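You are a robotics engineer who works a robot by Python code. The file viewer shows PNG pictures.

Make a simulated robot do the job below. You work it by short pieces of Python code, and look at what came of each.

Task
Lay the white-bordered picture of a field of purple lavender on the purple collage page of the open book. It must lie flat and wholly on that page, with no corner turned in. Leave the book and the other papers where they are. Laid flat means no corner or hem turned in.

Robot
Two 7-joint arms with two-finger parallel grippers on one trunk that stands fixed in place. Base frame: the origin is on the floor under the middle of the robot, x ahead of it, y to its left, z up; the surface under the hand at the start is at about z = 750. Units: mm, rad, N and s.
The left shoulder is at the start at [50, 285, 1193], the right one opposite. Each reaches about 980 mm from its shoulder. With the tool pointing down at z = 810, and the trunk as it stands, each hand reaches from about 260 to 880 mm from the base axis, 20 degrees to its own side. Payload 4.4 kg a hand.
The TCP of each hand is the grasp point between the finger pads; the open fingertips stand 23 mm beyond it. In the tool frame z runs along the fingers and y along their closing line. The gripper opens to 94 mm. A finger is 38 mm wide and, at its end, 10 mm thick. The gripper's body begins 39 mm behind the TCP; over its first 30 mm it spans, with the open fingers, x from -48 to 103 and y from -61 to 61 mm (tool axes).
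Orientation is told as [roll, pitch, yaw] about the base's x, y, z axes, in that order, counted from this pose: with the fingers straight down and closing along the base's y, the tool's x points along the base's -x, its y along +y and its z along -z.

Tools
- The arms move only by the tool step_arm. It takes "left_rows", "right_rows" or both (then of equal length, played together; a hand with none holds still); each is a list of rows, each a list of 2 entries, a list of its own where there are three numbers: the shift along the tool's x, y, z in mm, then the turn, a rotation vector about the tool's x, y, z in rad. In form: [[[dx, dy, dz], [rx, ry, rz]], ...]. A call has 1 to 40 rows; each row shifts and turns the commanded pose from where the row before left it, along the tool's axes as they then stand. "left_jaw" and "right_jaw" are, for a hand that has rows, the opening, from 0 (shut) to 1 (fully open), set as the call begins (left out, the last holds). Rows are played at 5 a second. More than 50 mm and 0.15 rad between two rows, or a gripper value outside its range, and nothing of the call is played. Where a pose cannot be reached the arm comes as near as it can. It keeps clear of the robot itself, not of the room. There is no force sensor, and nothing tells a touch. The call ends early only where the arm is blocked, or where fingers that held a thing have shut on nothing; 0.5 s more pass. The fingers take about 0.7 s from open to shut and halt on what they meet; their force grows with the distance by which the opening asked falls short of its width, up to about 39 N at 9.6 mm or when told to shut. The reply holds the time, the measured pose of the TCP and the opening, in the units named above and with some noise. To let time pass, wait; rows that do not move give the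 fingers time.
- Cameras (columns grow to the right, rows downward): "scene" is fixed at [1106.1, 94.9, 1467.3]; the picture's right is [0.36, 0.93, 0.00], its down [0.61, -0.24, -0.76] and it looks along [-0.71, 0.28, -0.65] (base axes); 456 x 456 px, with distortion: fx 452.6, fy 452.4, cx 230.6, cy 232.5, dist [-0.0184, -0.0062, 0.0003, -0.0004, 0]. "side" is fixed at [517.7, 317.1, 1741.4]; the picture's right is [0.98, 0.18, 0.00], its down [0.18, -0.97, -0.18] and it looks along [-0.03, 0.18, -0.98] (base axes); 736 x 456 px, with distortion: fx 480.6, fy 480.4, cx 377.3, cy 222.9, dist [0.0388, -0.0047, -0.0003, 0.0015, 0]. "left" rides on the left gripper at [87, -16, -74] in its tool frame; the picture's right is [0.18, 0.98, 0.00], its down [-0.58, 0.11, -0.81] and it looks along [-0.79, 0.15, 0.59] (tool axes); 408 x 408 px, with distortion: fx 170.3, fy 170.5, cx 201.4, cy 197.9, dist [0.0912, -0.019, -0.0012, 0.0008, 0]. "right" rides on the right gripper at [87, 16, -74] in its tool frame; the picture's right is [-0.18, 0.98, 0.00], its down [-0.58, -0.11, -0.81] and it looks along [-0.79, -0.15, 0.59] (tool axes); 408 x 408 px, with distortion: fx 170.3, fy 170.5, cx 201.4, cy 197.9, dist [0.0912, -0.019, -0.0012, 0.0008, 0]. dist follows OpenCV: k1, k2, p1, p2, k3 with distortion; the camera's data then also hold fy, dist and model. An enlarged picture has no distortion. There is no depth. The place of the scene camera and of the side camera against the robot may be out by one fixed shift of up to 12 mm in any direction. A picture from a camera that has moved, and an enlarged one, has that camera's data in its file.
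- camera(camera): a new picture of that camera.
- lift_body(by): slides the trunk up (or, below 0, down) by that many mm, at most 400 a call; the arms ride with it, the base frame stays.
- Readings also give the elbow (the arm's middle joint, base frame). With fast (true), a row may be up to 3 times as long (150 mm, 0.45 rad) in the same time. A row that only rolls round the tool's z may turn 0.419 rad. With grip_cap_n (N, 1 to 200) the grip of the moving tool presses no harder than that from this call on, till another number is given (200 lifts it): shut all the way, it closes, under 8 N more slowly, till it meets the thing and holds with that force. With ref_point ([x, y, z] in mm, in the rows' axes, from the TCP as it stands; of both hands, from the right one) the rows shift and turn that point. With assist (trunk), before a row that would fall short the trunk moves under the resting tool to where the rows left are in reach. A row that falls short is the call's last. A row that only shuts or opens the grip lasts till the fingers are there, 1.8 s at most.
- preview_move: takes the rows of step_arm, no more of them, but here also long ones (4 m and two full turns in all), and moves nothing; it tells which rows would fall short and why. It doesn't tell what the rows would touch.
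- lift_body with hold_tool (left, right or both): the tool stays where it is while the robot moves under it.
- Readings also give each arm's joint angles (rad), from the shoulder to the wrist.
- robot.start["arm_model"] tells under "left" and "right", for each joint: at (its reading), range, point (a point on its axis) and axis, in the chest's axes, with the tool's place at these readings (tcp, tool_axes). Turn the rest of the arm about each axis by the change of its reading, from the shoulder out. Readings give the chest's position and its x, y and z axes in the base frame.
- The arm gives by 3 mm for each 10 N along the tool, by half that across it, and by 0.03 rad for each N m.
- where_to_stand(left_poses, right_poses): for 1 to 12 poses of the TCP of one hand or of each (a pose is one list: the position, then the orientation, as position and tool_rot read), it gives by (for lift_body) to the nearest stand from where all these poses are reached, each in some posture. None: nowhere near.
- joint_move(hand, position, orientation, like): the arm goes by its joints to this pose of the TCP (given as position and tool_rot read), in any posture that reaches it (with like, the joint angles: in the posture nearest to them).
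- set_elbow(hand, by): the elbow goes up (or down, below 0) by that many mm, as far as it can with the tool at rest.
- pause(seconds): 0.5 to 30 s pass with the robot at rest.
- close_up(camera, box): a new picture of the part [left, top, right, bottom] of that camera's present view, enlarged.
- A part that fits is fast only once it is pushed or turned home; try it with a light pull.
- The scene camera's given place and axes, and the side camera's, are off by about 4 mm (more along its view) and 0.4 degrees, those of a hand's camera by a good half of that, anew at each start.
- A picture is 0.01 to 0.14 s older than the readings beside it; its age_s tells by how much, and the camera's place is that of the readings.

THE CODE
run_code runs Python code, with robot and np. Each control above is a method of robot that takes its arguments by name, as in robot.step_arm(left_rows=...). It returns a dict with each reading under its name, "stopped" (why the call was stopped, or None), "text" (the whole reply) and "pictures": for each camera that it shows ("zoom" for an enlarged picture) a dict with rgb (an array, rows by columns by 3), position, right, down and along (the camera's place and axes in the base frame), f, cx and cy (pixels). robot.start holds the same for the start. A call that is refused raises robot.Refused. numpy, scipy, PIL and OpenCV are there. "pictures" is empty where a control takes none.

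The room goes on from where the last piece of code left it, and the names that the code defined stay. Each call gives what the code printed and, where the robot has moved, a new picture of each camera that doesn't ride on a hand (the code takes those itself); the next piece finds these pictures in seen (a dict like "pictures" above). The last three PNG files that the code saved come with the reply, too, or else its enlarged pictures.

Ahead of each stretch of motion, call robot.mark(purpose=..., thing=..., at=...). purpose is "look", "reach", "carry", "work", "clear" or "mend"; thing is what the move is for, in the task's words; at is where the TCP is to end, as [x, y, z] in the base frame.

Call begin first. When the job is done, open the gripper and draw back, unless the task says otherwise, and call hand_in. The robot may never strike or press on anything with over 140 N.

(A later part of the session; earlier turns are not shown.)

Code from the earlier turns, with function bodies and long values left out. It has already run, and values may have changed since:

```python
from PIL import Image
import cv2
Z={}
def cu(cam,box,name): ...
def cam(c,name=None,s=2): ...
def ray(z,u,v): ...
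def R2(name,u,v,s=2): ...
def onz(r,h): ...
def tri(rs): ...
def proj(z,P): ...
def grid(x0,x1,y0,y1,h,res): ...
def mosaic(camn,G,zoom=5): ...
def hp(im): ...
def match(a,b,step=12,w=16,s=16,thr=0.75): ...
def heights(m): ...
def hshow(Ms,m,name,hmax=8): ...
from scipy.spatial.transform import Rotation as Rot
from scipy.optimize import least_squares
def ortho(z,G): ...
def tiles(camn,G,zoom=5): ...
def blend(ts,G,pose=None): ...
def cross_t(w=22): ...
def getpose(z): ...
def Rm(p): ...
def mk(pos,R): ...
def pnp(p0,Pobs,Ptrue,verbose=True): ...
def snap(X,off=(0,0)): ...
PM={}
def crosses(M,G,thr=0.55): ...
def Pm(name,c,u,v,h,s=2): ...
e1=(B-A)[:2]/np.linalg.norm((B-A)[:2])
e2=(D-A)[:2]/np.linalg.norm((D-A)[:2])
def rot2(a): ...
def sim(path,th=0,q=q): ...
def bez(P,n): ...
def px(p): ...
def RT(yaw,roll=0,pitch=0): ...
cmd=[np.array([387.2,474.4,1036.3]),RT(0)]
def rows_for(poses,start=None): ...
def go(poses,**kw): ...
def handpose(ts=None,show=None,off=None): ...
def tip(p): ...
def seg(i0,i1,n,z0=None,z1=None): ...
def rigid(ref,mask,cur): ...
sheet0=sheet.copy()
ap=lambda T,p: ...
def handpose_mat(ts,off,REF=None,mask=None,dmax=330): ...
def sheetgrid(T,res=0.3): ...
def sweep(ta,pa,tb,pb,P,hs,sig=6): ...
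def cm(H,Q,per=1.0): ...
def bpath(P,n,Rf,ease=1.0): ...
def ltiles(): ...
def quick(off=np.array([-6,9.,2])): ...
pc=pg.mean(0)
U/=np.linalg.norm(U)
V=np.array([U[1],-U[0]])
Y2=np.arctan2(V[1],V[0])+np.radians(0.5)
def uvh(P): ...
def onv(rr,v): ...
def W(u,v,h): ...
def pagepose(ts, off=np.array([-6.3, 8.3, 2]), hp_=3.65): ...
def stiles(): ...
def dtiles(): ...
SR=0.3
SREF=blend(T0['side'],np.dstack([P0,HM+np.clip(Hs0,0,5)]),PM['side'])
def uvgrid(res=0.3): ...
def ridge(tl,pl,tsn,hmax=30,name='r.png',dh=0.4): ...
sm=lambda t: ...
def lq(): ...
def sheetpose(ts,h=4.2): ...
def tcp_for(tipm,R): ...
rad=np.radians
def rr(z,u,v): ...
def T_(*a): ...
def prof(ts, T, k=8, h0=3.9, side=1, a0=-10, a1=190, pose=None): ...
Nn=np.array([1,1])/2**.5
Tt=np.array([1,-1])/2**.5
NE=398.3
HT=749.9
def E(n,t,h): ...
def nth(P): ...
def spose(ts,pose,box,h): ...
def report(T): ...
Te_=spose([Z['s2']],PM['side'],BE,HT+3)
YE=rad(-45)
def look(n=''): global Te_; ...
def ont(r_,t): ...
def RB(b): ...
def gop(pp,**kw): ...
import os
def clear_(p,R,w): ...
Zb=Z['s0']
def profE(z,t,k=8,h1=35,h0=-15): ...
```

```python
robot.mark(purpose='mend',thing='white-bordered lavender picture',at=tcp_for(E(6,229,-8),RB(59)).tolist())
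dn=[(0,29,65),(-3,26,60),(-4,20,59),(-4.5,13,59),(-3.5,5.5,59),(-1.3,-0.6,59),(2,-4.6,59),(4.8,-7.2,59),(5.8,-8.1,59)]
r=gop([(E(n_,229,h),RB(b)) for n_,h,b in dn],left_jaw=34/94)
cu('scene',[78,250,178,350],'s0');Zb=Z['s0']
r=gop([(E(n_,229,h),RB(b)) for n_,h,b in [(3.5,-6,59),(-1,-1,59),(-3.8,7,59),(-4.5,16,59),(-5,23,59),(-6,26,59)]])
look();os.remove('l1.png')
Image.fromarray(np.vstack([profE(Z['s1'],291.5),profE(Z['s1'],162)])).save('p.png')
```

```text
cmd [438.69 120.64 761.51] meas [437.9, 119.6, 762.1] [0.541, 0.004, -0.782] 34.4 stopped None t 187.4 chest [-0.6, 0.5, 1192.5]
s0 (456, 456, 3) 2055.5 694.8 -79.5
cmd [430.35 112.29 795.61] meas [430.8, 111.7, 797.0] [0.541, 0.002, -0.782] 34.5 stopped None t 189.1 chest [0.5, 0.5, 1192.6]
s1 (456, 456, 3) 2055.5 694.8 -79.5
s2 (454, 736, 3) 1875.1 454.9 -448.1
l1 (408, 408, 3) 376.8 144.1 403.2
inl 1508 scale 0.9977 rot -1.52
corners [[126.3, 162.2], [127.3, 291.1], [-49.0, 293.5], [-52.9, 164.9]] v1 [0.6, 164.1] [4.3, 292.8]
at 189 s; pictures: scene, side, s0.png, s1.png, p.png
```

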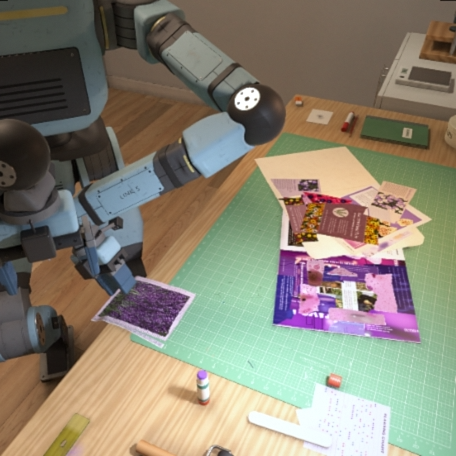

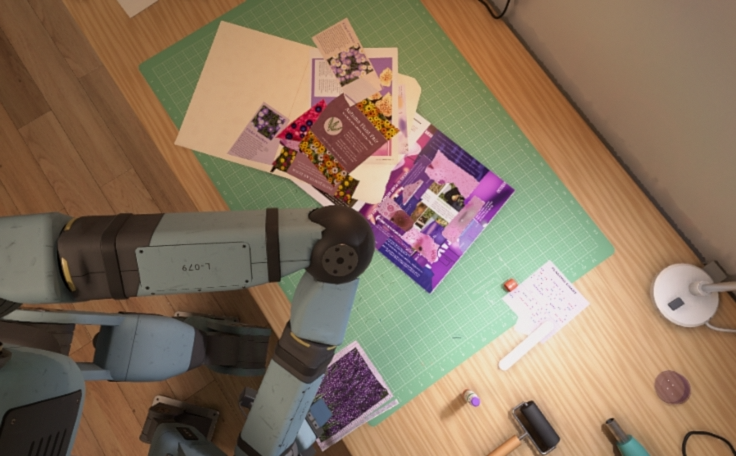

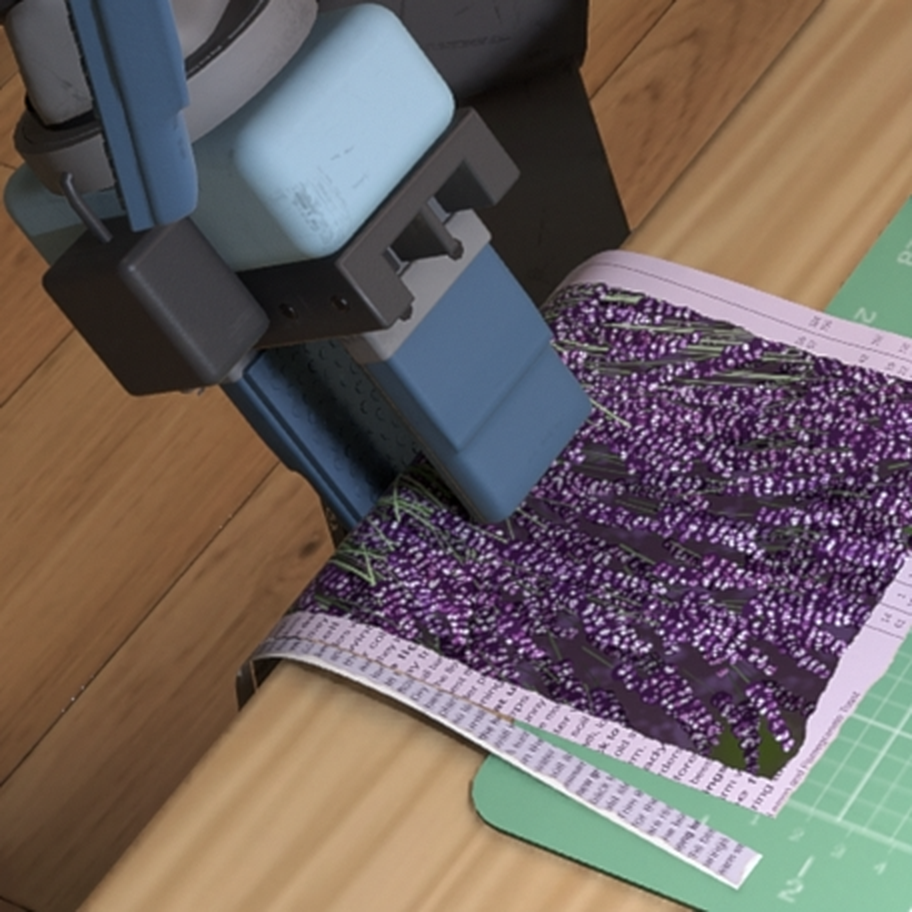

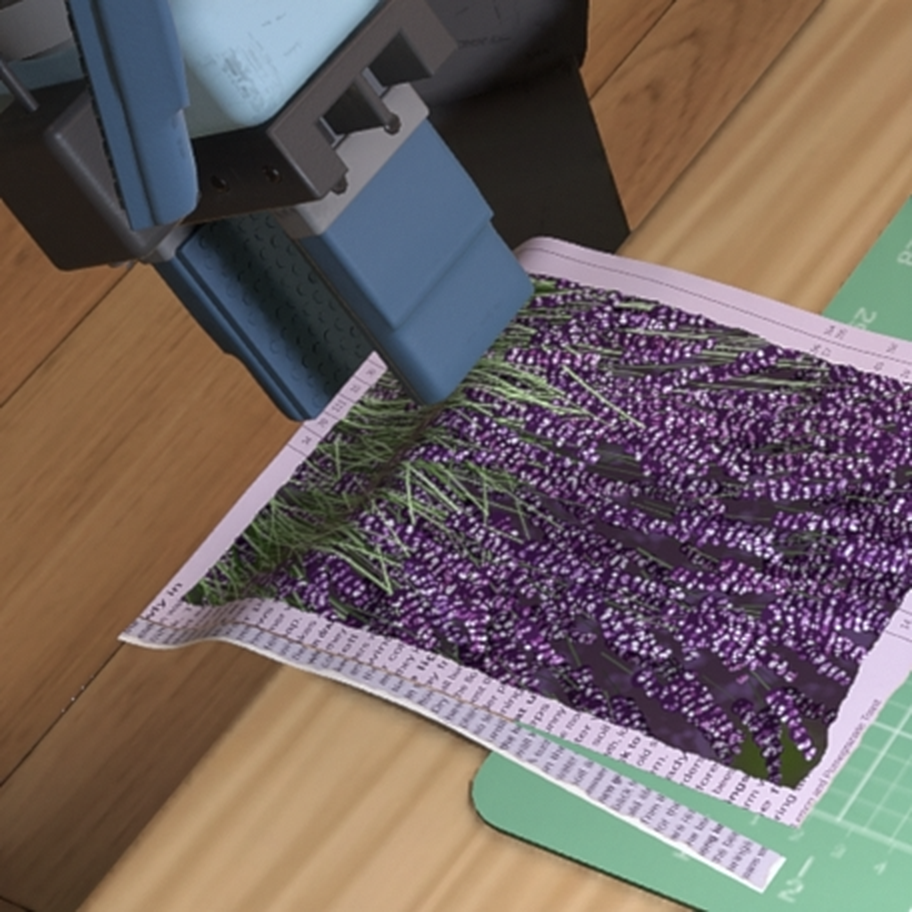

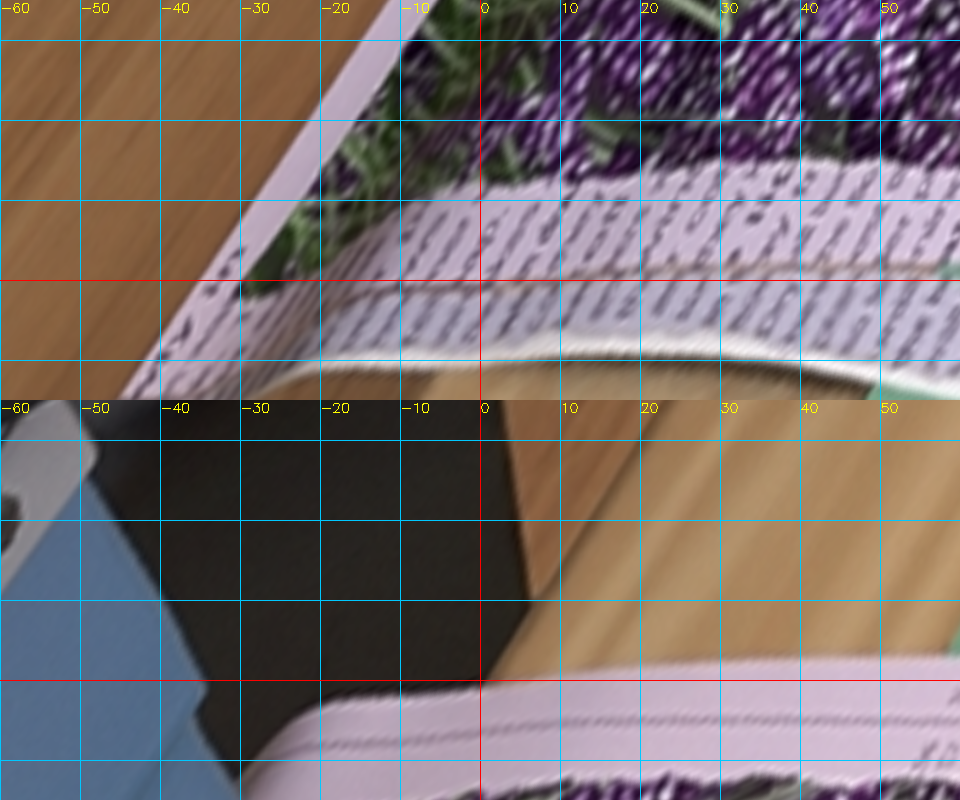

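```python
from scipy.ndimage import map_coordinates
def matgrid(T,a,b):
    # a: across (0 at AD), b: along from far edge
    return ap(T,sheet0[0]+a[...,None]*e1+b[...,None]*e2)
gR=hp(SREF)
def fitprof(views,T,a0,init,wid=7,b0=90,step=6,bend=176):
    # inextensible strip at across-position a0; unknown slopes
    bs=np.arange(b0,bend,0.5);aa=np.arange(a0-wid,a0+wid+.1,0.5);Bb,Aa=np.meshgrid(bs,aa)
    kn=np.arange(b0,bend+step,step);d2=T[:,:2]@e2;d2/=np.linalg.norm(d2);d1=T[:,:2]@e1
    base=matgrid(T,aa,aa*0+b0);gs=[cv2.cvtColor(z['rgb'],cv2.COLOR_RGB2GRAY).astype(np.float32) for z in views]
    ref0=map_coordinates(cv2.cvtColor(SREF,cv2.COLOR_RGB2GRAY).astype(np.float32),[(Aa+8)/SR,(Bb+8)/SR],order=1)
    def shape(x):
        th=np.interp(bs,kn,x[4:]);L=np.r_[0,np.cumsum(np.cos(th[:-1]))*.5]+x[0];H=np.r_[0,np.cumsum(np.sin(th[:-1]))*.5]+x[1];S=x[2]+x[3]*(bs-b0)/80
        return np.dstack([base[:,None]+L[None,:,None]*d2+S[None,:,None]*d1,np.broadcast_to(H,Bb.shape)])
    def nrm(g,s):
        g=cv2.GaussianBlur(g,(0,0),s)-cv2.GaussianBlur(g,(0,0),s*4);return g/np.sqrt(cv2.GaussianBlur(g*g,(0,0),10)+4)
    x=np.r_[0,init[0],0,0,np.interp(kn,init[1],np.radians(init[2]))]
    for s in (5,3,1.5,1):
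        rf=nrm(ref0.astype(float),s)
        def f(x):
            P=shape(x);o=[]
            for z,g in zip(views,gs):
                uv=proj(z,P);o.append((nrm(map_coordinates(g,[uv[...,1],uv[...,0]],order=1,output=float),s)-rf)[::2,::2].ravel())
            return np.r_[np.concatenate(o),np.diff(x[4:])*6,x[3]*2,x[2]*1,x[0]]
        sol=least_squares(f,x,loss='soft_l1',max_nfev=25,x_scale=np.r_[np.ones(4),np.full(len(kn),.1)]);x=sol.x
    P=shape(x)[len(aa)//2];return kn,np.degrees(x[4:]),P,np.sqrt(np.mean(sol.fun**2))
def shoot():
    zc=robot.close_up(camera='scene',box=[84,268,164,348])['pictures']['zoom'];zs=robot.close_up(camera='side',box=[280,380,402,456])['pictures']['zoom']
    return {**zc,**PM['scene']},{**zs,**PM['side']}
def flapreport(init,T,hb=HT):
    vc,vs=shoot()
    for a0 in (20,42,65,88,112):
        kn,th,P,e=fitprof([vc],T,a0,init);print(a0,'%.2f'%e,np.round(th).astype(int).tolist(),'h',(P[::20,2]-hb).round(1).tolist(),'end',nth(P[-1]).round(1))
    print(kn)
flapreport((HT+2,[90,120,138,148,160,168],[0,-3,-5,-38,-38,-10]),Te_)
Image.fromarray(np.vstack([profE(Z['s1'],293,h1=15,h0=-35),profE(Z['s1'],164,h1=15,h0=-25)])).save('p.png');cu('left',[110,0,310,200],'l1');
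```

```text
20 0.84 [1, 1, 1, -1, -1, -2, -8, 29, 20, -65, -62, -73, -67, -45, -33, -33] h [2.1, 2.3, 2.3, 2.0, 1.7, 5.3, -2.2, -11.5, -19.7] end [-32.2 184.  -22.9]
42 0.79 [0, 0, -1, 1, 3, 4, 1, -16, -38, -30, -25, -30, -35, -34, -19, -20] h [2.9, 2.9, 3.0, 3.4, 3.5, -0.8, -5.8, -10.6, -16.2] end [-42.4 206.2 -18.4]
65 0.77 [1, 1, 1, 2, 4, 6, 3, -20, 0, -13, -78, -54, -17, -9, 12, 12] h [1.9, 2.1, 2.4, 3.1, 3.3, 1.6, -2.8, -11.0, -13.4] end [-41.1 230.2 -12.9]
88 0.41 [-1, 0, 0, -1, 0, 2, 4, -17, -45, -42, -27, -24, -24, -8, -7, -7] h [2.2, 2.1, 2.1, 2.3, 2.4, -2.4, -8.6, -12.8, -15.6] end [-43.4 251.6 -16.3]
112 0.44 [0, 0, 0, -3, -6, -4, 4, -6, -19, -40, -32, -33, -32, -10, 4, 4] h [3.8, 3.8, 3.6, 2.7, 2.7, 0.6, -5.1, -10.5, -14.1] end [-43.  276.5 -14.1]
[ 90  96 102 108 114 120 126 132 138 144 150 156 162 168 174 180]
l1 (408, 408, 3) 357.2 187.4 393.0
at 189 s; pictures: p.png, l1.png
```

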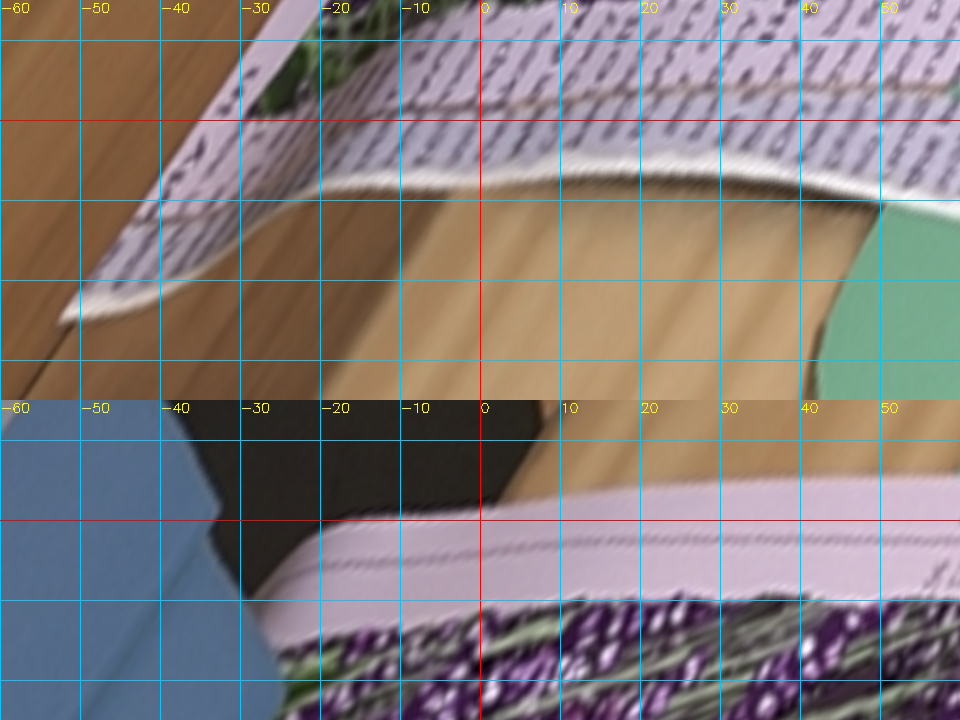

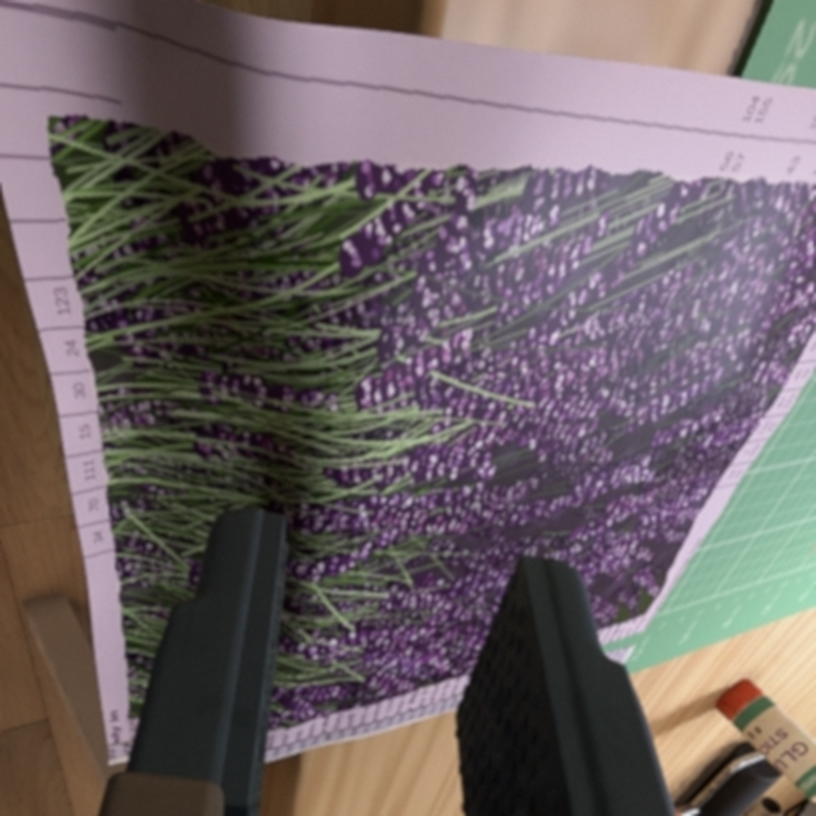

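```python
AM=robot.start['arm_model']['left'];q0=np.array(AM['at']);lim=np.array(AM['range']);pts_=np.array(AM['point']);axs=np.array(AM['axis'])
def fk(q):
    p=np.array(AM['tcp'],float);R=np.array(AM['tool_axes']).T;el=pts_[3].copy()
    for i in range(6,-1,-1):
        Q=Rot.from_rotvec(axs[i]/np.linalg.norm(axs[i])*(q[i]-q0[i])).as_matrix();p=Q@(p-pts_[i])+pts_[i];R=Q@R
        if i<3: el=Q@(el-pts_[i])+pts_[i]
    return p,R,el
qn=np.array(r['left_joint angles']);print(qn,fk(qn)[0]+r['chest position'],r['left_elbow'])
def ik(p,R,zc,q):
    def f(x):
        a,Rq,_=fk(x);return np.r_[a+[0,0,zc]-p,300*Rot.from_matrix(Rq@R.T).as_rotvec(),0.3*(x-q)]
    s=least_squares(f,np.clip(q,lim[:,0]+.061,lim[:,1]-.061),bounds=(lim[:,0]+.06,lim[:,1]-.06));return s.x,np.linalg.norm(s.fun[:6])
for dz in (0,80,140,200):
    for b in (15,5,-5,-12):
        q,e=ik(tcp_for(E(-8,229,-3),RB(b)),RB(b),1193+dz,qn);q2,e2_=ik(tcp_for(E(-52,229,-6),RB(b)),RB(b),1193+dz,qn);print(dz,b,round(e,1),round(e2_,1),q)
```

```text
[ 1.42  0.32 -2.12  2.01  0.89 -1.59  1.11] [430.9  112.71 796.91] [447.2, 399.2, 1120.8]
0 15 28.2 34.5 [ 1.42 -0.13 -2.51  1.75  0.94 -1.95  1.44]
0 5 76.0 83.1 [ 1.41 -0.14 -2.51  1.69  0.92 -1.95  1.39]
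0 -5 123.4 132.0 [ 1.38 -0.13 -2.51  1.62  0.85 -1.95  1.33]
0 -12 155.4 166.3 [ 1.33 -0.11 -2.51  1.53  0.74 -1.95  1.25]
80 15 23.9 35.9 [ 1.19 -0.1  -2.51  1.53  0.74 -1.95  1.36]
80 5 67.5 80.9 [ 1.15 -0.1  -2.51  1.42  0.66 -1.95  1.29]
80 -5 107.3 122.2 [ 1.06 -0.11 -2.51  1.25  0.53 -1.95  1.2 ]
80 -12 129.6 0.0 [ 0.87 -0.17 -2.51  0.89  0.34 -1.95  1.08]
140 15 8.4 21.9 [ 1.03 -0.1  -2.51  1.34  0.62 -1.95  1.31]
140 5 46.8 60.7 [ 0.96 -0.11 -2.51  1.18  0.52 -1.95  1.24]
140 -5 76.8 85.0 [ 0.8  -0.17 -2.51  0.86  0.36 -1.95  1.13]
140 -12 0.0 0.0 [ 0.23  0.06 -1.25  1.01 -1.33 -1.95  0.48]
200 15 0.0 0.0 [ 0.89 -0.12 -2.51  1.13  0.52 -1.89  1.26]
200 5 14.4 26.1 [ 0.79 -0.15 -2.51  0.94  0.42 -1.95  1.2 ]
200 -5 30.8 34.7 [ 0.62 -0.23 -2.51  0.58  0.27 -1.95  1.11]
200 -12 25.9 0.0 [ 0.49 -0.3  -2.51  0.29  0.16 -1.95  1.06]
at 189 s; pictures: none, as the robot has not moved
```

```python
from scipy.interpolate import PchipInterpolator
flap=np.array([[60,2],[0,1],[-8,1.5],[-16,-2],[-30,-13],[-43,-17.5]]);flap=np.vstack([np.linspace(a,b,10) for a,b in zip(flap[:-1],flap[1:])]+[[[0,-10],[0,-20],[0,-30],[-44,-15]]])
def fromL(Ln,Lh,b,w=44): return E(Ln+w/2*np.sin(rad(b)),229,Lh+w/2*np.cos(rad(b))),RT(YE+rad(1.5),rad(90-b))
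key=np.array([[0,-24.9,14.7,59],[2.5,-42,9,47],[5,-52,-6,31],[7,-48,-20,22],[9.5,-24,-29,20],[12,-7,-34.5,20]])
ip=PchipInterpolator(key[:,0],key[:,1:])
print([round(clear_(*fromL(*ip(t)),44),1) for t in np.arange(0,12.1,.5)])
pp=[fromL(*ip(t)) for t in range(1,13)]
rows=rows_for([(tcp_for(p,R),R) for p,R in pp+[fromL(-7,6,20),(E(-23,229,0),RB(27))]]);pv=robot.preview_move(left_rows=rows)['text'];print(max(np.linalg.norm(x[1]) for x in rows[:12]),pv)
if 'every row' in pv:
    robot.mark(purpose='mend',thing='white-bordered lavender picture',at=tcp_for(*pp[-1]).tolist())
    r=gop(pp,left_jaw=44/94);print(r['left_joint angles'])
    look();os.remove('p.png')
```

```text
[np.float64(18.9), np.float64(20.7), np.float64(22.4), np.float64(21.0), np.float64(19.4), np.float64(18.0), np.float64(16.6), np.float64(15.1), np.float64(14.1), np.float64(13.0), np.float64(11.5), np.float64(9.3), np.float64(7.0), np.float64(5.9), np.float64(5.6), np.float64(5.2), np.float64(5.3), np.float64(5.0), np.float64(4.6), np.float64(4.3), np.float64(4.2), np.float64(4.1), np.float64(4.0), np.float64(3.9), np.float64(3.7)]
0.11859514119199005 every row is in reach
cmd [428.46 109.61 743.94] meas [429.4, 109.0, 745.0] [1.223, 0.002, -0.755] 44.3 stopped None t 191.7 chest [0.7, 0.6, 1192.9]
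[1.382, -0.101, -2.496, 1.744, 0.913, -1.963, 1.44]
s1 (456, 456, 3) 2055.5 694.8 -79.5
s2 (454, 736, 3) 1875.1 454.9 -448.1
l1 (408, 408, 3) 376.8 144.1 403.2
inl 673 scale 0.9978 rot -1.45
corners [[126.2, 162.2], [127.3, 291.1], [-49.0, 293.7], [-53.1, 165.1]] v1 [0.4, 164.2] [4.3, 292.9]
at 192 s; pictures: scene, side, s1.png, l1.png
```

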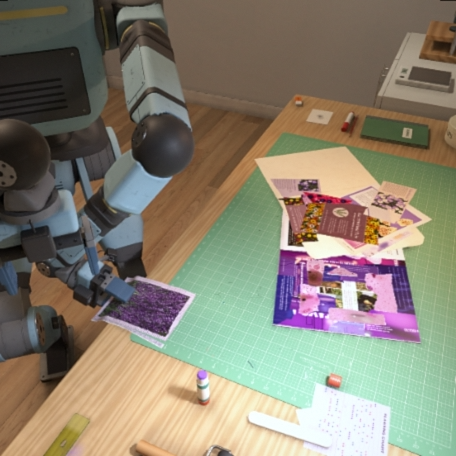

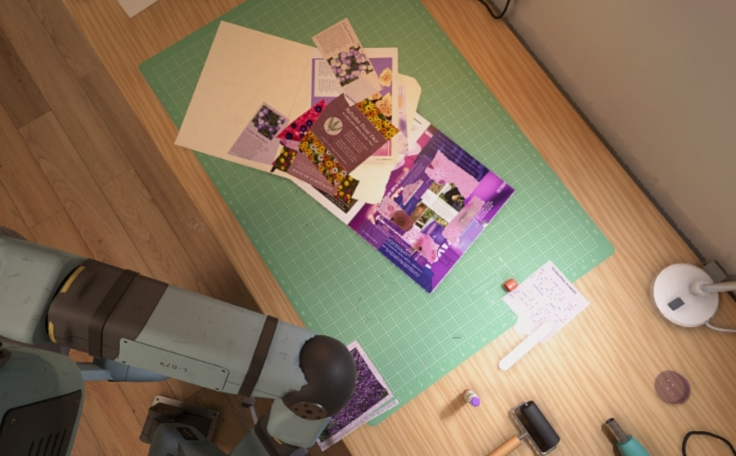

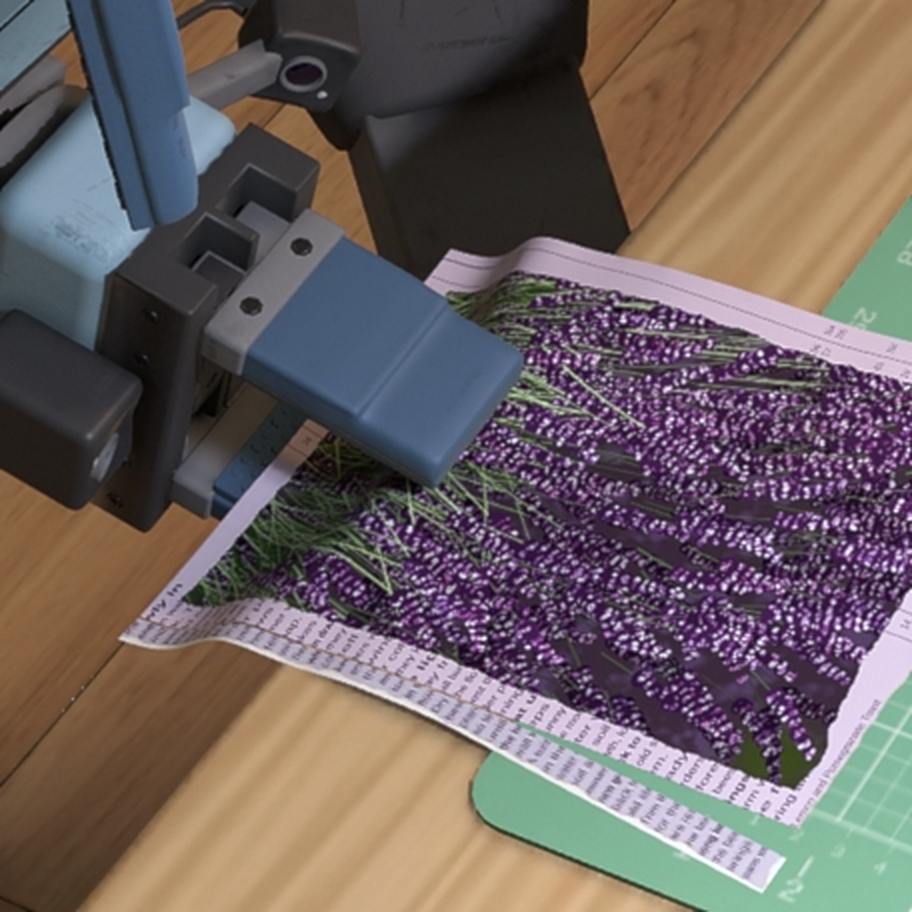

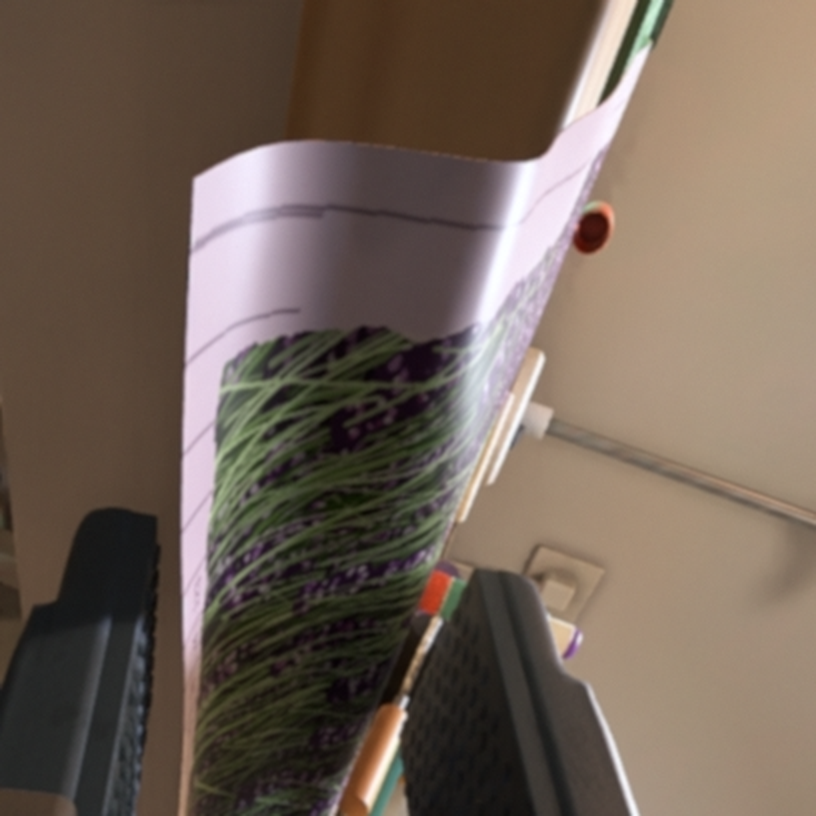

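```python
r=gop([fromL(n_,h,20) for n_,h in [(-7,-31),(-7.5,-23),(-8,-12),(-8,-1),(-7.5,7),(-7,10)]])
cu('scene',[70,245,180,355],'s1');cu('left',[130,0,330,240],'l1')
Image.fromarray(profE(Z['s1'],293,h1=45,h0=-10)).save('p.png')
```

```text
cmd [428.46 109.61 788.44] meas [428.4, 108.1, 788.1] [1.221, 0.002, -0.755] 44.3 stopped None t 193.4 chest [0.6, 0.5, 1192.9]
s1 (456, 456, 3) 1867.5 664.8 -51.6
l1 (408, 408, 3) 310.1 156.0 331.8
at 193 s; pictures: scene, side, s1.png, l1.png, p.png
```

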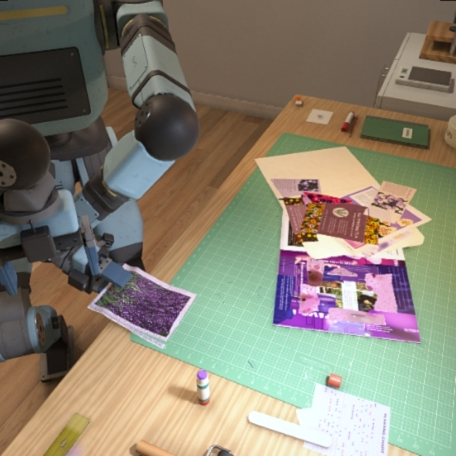

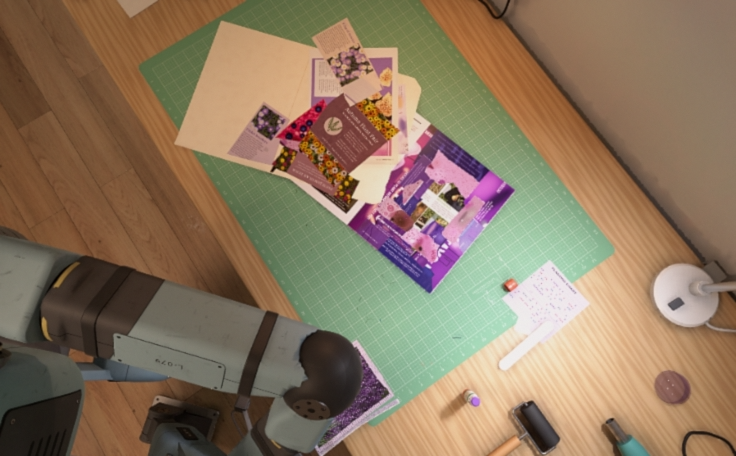

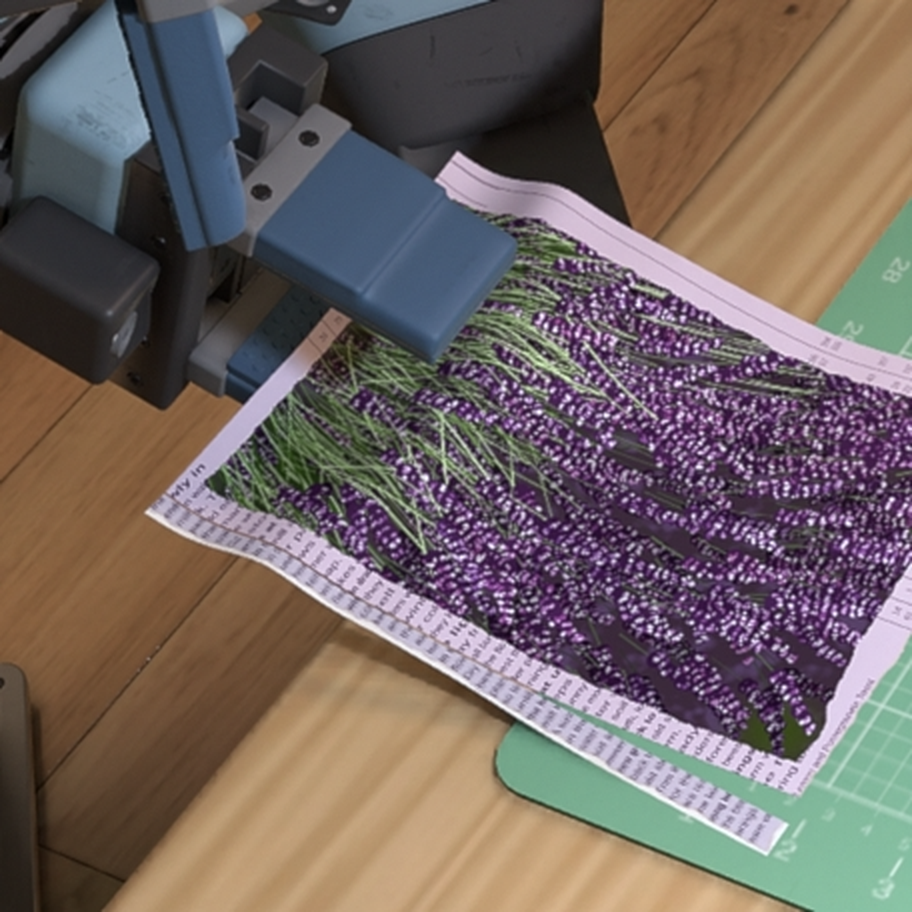

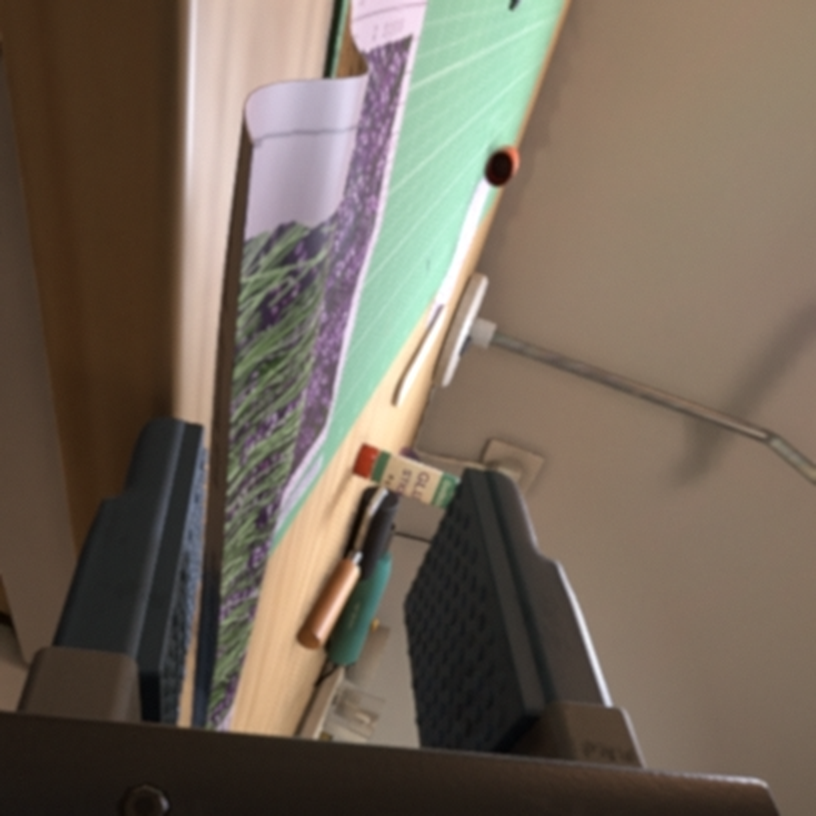

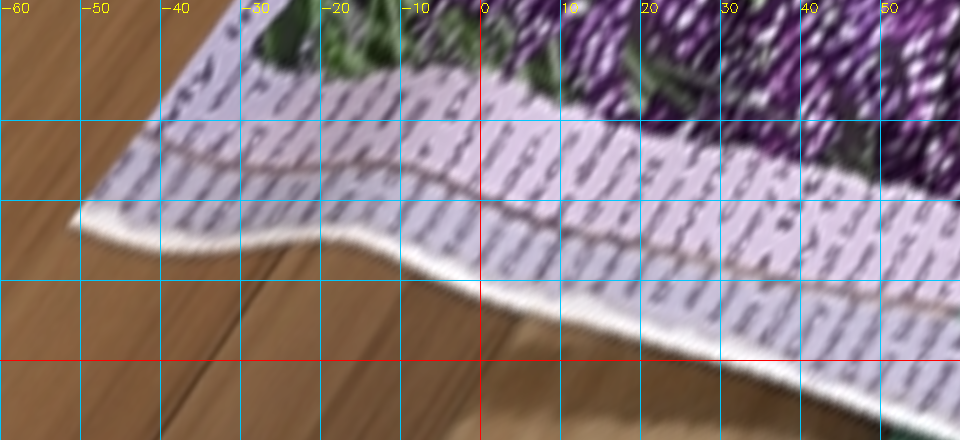

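```python
r=go([(cmd[0].copy(),cmd[1])],left_jaw=0.0)
def ruler(Tp,box):
    cu('scene',box,'s1');sc={**Z['s1'],**PM['scene']};im=np.array(Image.open('s1.png'));Rr=cmd[1]
    for s_ in (0,10,20,30,40,50):
        q_=proj(sc,Tp-s_*Rr[:,2]-19*Rr[:,0])*2+.5;cv2.circle(im,tuple(q_.round().astype(int).tolist()),3,(255,0,0),-1)
    Image.fromarray(im).save('s1.png')
ruler(fromL(-7,10,20)[0],[78,250,178,350])
```

```text
cmd [428.46 109.61 788.44] meas [428.3, 108.1, 788.1] [1.221, 0.002, -0.755] 1.7 stopped None t 196.3 chest [0.6, 0.5, 1192.9]
s1 (456, 456, 3) 2055.5 694.8 -79.5
at 196 s; pictures: scene, side, s1.png
```

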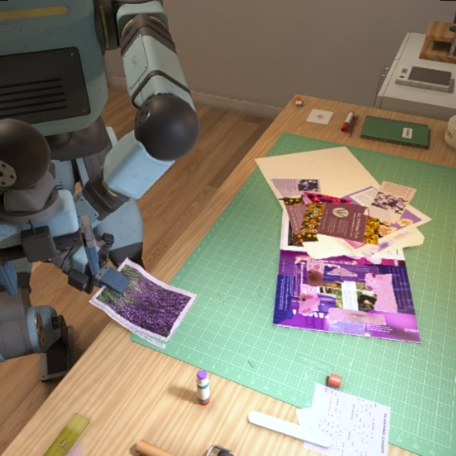

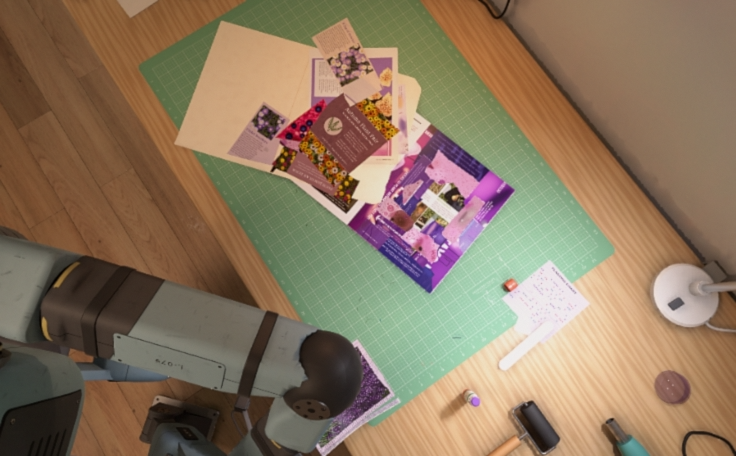

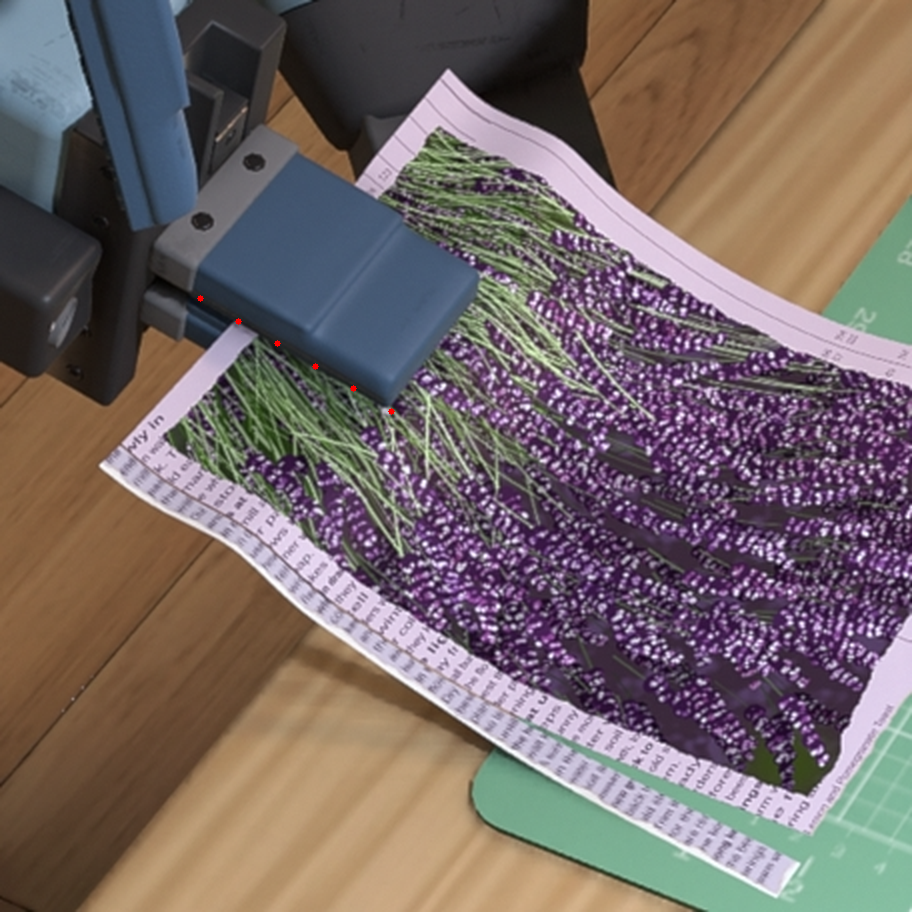

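```python
def RB2(b): return RT(YE+rad(1.5),rad(90-b))
robot.mark(purpose='mend',thing='white-bordered lavender picture',at=tcp_for(E(-23,229,1),RB2(37)).tolist())
r=gop([(E(n_,229,h),RB2(b)) for n_,h,b in [(-3,28,21),(-10,22,23),(-17,14,27),(-21.5,7,32),(-23,2.5,36),(-23,0.8,37)]])
cu('scene',[70,255,170,355],'s0')
r=gop([(E(n_,229,h),RB2(b)) for n_,h,b in [(-22,2.5,33),(-20,5,27),(-18,6,23)]])
r=gop([(E(n_,229,h),RB2(b)) for n_,h,b in [(-18,5.5,23),(-18,4.5,23),(-18,3.5,23),(-18,3,23)]],left_jaw=56/94)
look();os.remove('l1.png')
s=ap(Te_,sheet0);tb=np.mean([nth(np.r_[p,0])[1] for p in s[[1,2,2,2]]]);ta=np.mean([nth(np.r_[p,0])[1] for p in s[[0,3,3,3]]])
Image.fromarray(np.vstack([profE(Z['s1'],tb,h1=20,h0=-20),profE(Z['s1'],ta,h1=20,h0=-20)])).save('p.png')
```

```text
cmd [414.06  95.33 764.54] meas [413.4, 95.8, 765.4] [0.928, 0.001, -0.76] 1.7 stopped None t 197.8 chest [0.6, 0.5, 1192.9]
s0 (456, 456, 3) 2053.8 731.1 -102.1
cmd [415.67  96.83 764.89] meas [417.5, 97.1, 766.5] [1.172, 0.003, -0.758] 1.7 stopped None t 198.9 chest [0.1, -1.1, 1193.5]
cmd [415.67  96.83 761.89] meas [416.2, 97.2, 763.5] [1.172, 0.003, -0.758] 56.3 stopped None t 200.3 chest [0.2, -1.0, 1193.5]
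s1 (456, 456, 3) 2055.5 694.8 -79.5
s2 (454, 736, 3) 1875.1 454.9 -448.1
l1 (408, 408, 3) 376.8 144.1 403.2
inl 490 scale 0.9969 rot -2.59
corners [[113.2, 164.3], [111.8, 293.1], [-64.4, 292.2], [-65.9, 163.7]] v1 [-12.5, 163.9] [-11.1, 292.5]
at 200 s; pictures: scene, side, s0.png, s1.png, p.png
```

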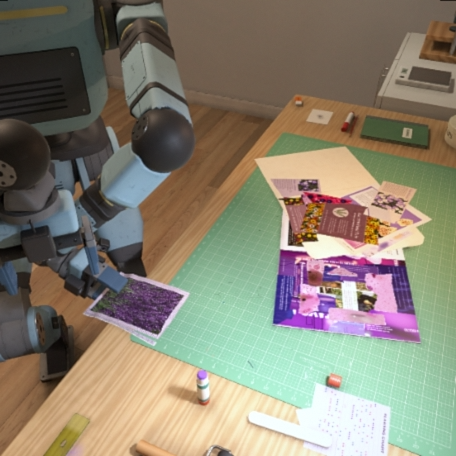

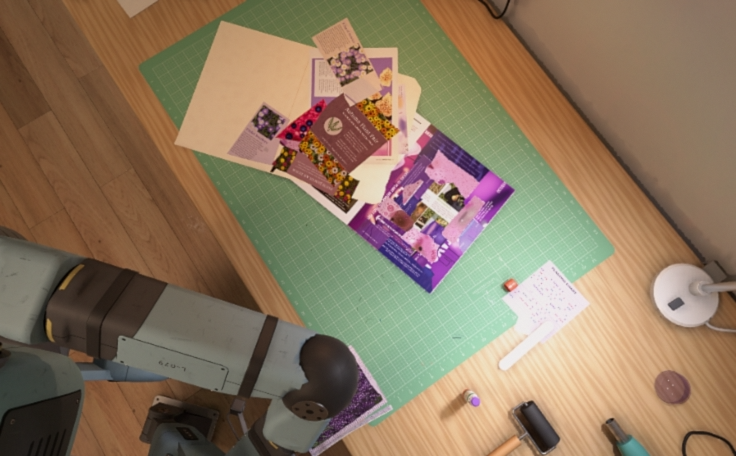

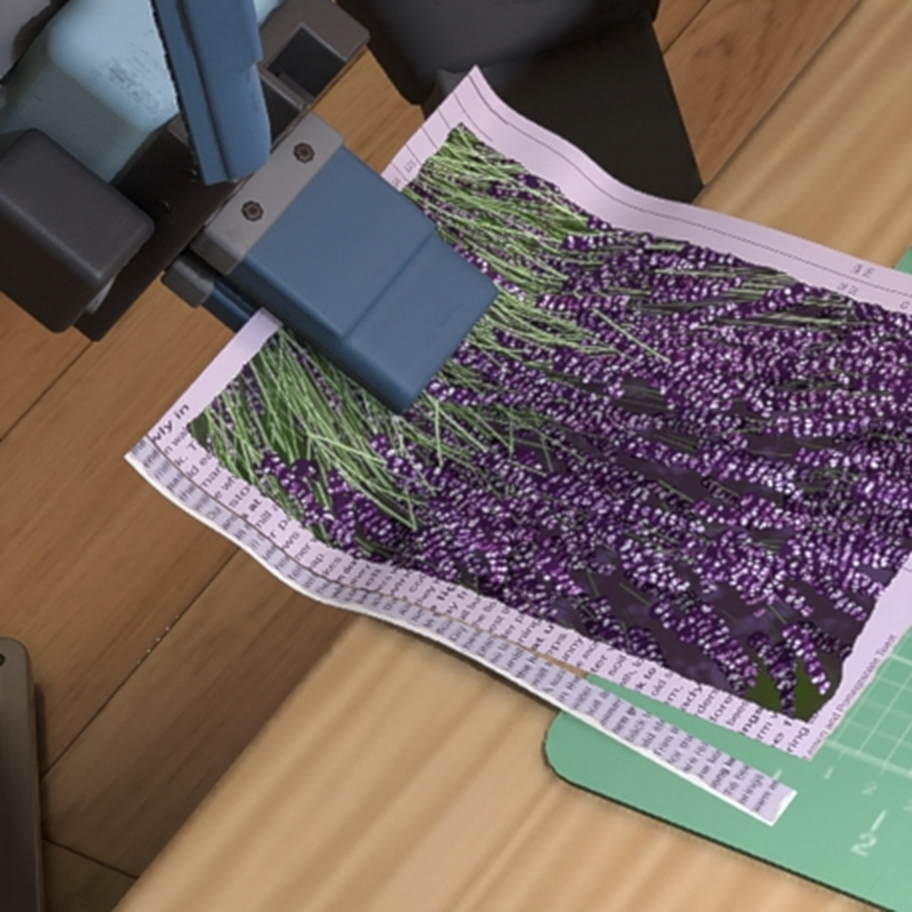

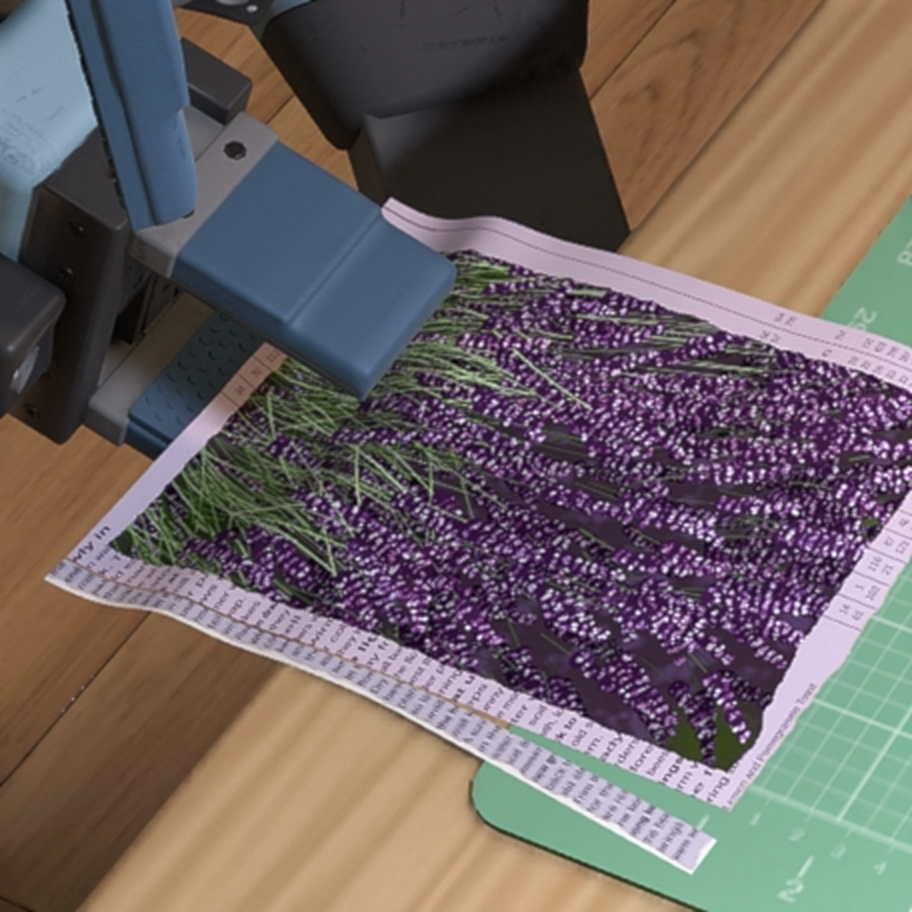

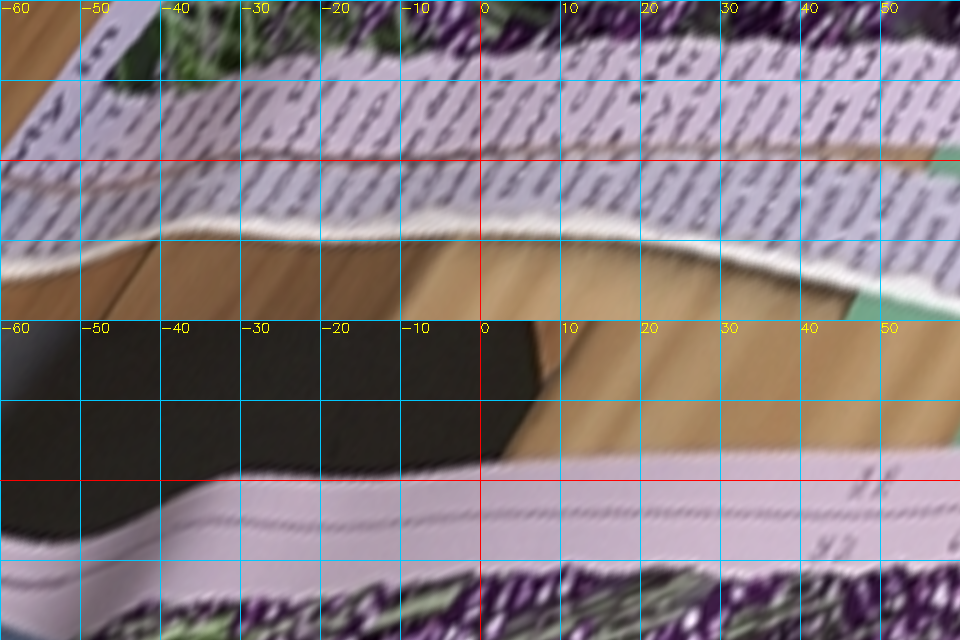

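```python
def shoot():
    zc=robot.close_up(camera='scene',box=[78,266,158,346])['pictures']['zoom'];return {**zc,**PM['scene']},None
flapreport((HT+1.5,[90,120,138,148,160,168],[0,-3,0,-15,-10,12]),Te_)
cu('left',[110,0,310,240],'l1');lc=dict(Z['l1']);lc['position']=lc['position']-np.array([-7,7.5,2])
sc={**Z['s1'],**PM['scene']}
for uv in [(60,566),(130,484),(200,408),(262,345),(387,199)]:
    print([nth(onz(rr(sc,*uv),HT+h)).round(1).tolist() for h in (-8,-4,0)])
```

```text
20 0.68 [0, -1, -1, -4, -3, -5, -6, -2, 0, -11, -23, -19, -8, 6, 11, 12] h [0.4, 0.3, -0.1, -0.8, -1.7, -2.0, -4.1, -7.3, -7.6] end [-62.3 182.5  -6.7]
42 0.76 [-1, -1, -1, 0, 2, 1, -5, -14, -18, 36, 37, -32, -30, -15, -11, -11] h [2.6, 2.4, 2.3, 2.5, 1.8, -0.6, 4.0, 2.4, -1.5] end [-58.9 205.6  -2.6]
65 0.31 [0, 0, -1, 0, 1, -1, -9, -18, -27, -21, -10, -13, -11, 6, 0, 0] h [2.9, 2.8, 2.7, 2.8, 1.4, -2.3, -5.6, -7.6, -8.2] end [-61.  227.8  -8. ]
88 0.29 [-1, 0, -1, -1, -1, -1, -4, -13, -28, -21, -11, -11, -8, 5, 4, 4] h [2.4, 2.3, 2.1, 1.9, 1.1, -2.2, -5.5, -7.4, -7.7] end [-61.7 250.7  -7.3]
112 0.31 [-2, -1, -1, -4, -8, -4, 4, 0, -9, -16, -21, -20, -9, 7, 17, 17] h [3.3, 3.0, 2.5, 1.4, 1.5, 0.8, -2.0, -5.4, -5.6] end [-61.3 275.6  -4.3]
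[ 90  96 102 108 114 120 126 132 138 144 150 156 162 168 174 180]
l1 (408, 408, 3) 309.8 189.6 331.8
[[-65.7, 291.3, -8.0], [-62.9, 293.6, -4.0], [-60.0, 296.0, 0.0]]
[[-66.3, 264.9, -8.0], [-63.5, 267.5, -4.0], [-60.6, 270.0, 0.0]]
[[-65.8, 239.1, -8.0], [-63.0, 241.7, -4.0], [-60.1, 244.4, 0.0]]
[[-64.6, 216.5, -8.0], [-61.7, 219.3, -4.0], [-58.9, 222.1, 0.0]]
[[-65.6, 163.3, -8.0], [-62.8, 166.3, -4.0], [-59.9, 169.4, 0.0]]
at 200 s; pictures: l1.png
```

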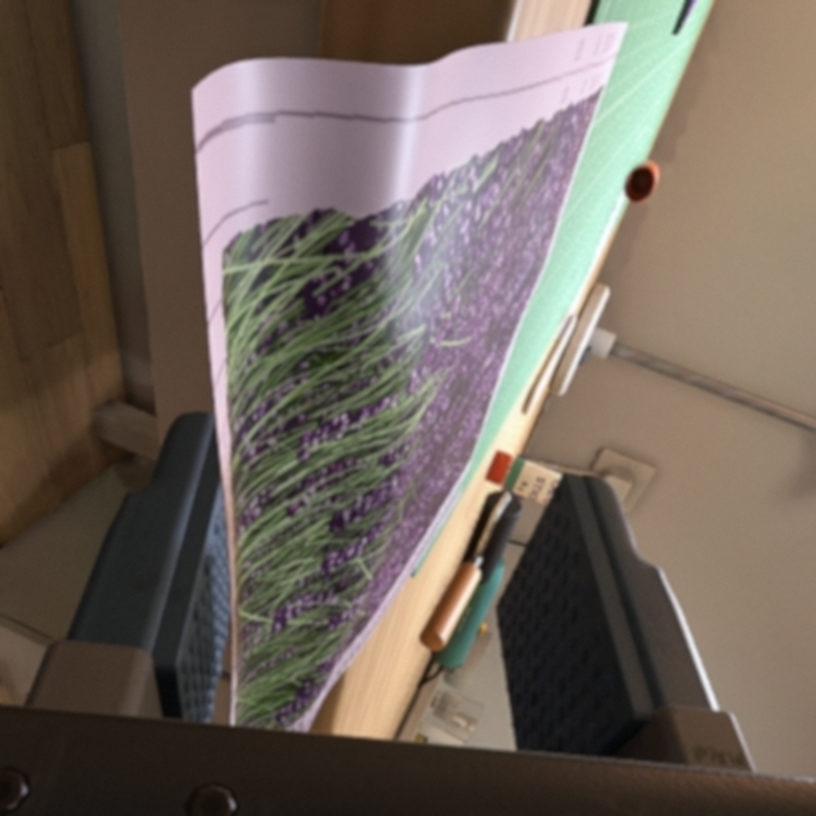

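```python
cam('scene','sc');cam('side','sd');cam('left','lf')
print(np.degrees(Y2),np.degrees(YE),U,V,Nn,Tt,NE,pc)
```

```text
-28.46246706134477 -45.0 [0.48 0.87] [ 0.87 -0.48] [0.71 0.71] [ 0.71 -0.71] 398.3 [587.8  553.05]
at 200 s; pictures: sc.png, sd.png, lf.png
```

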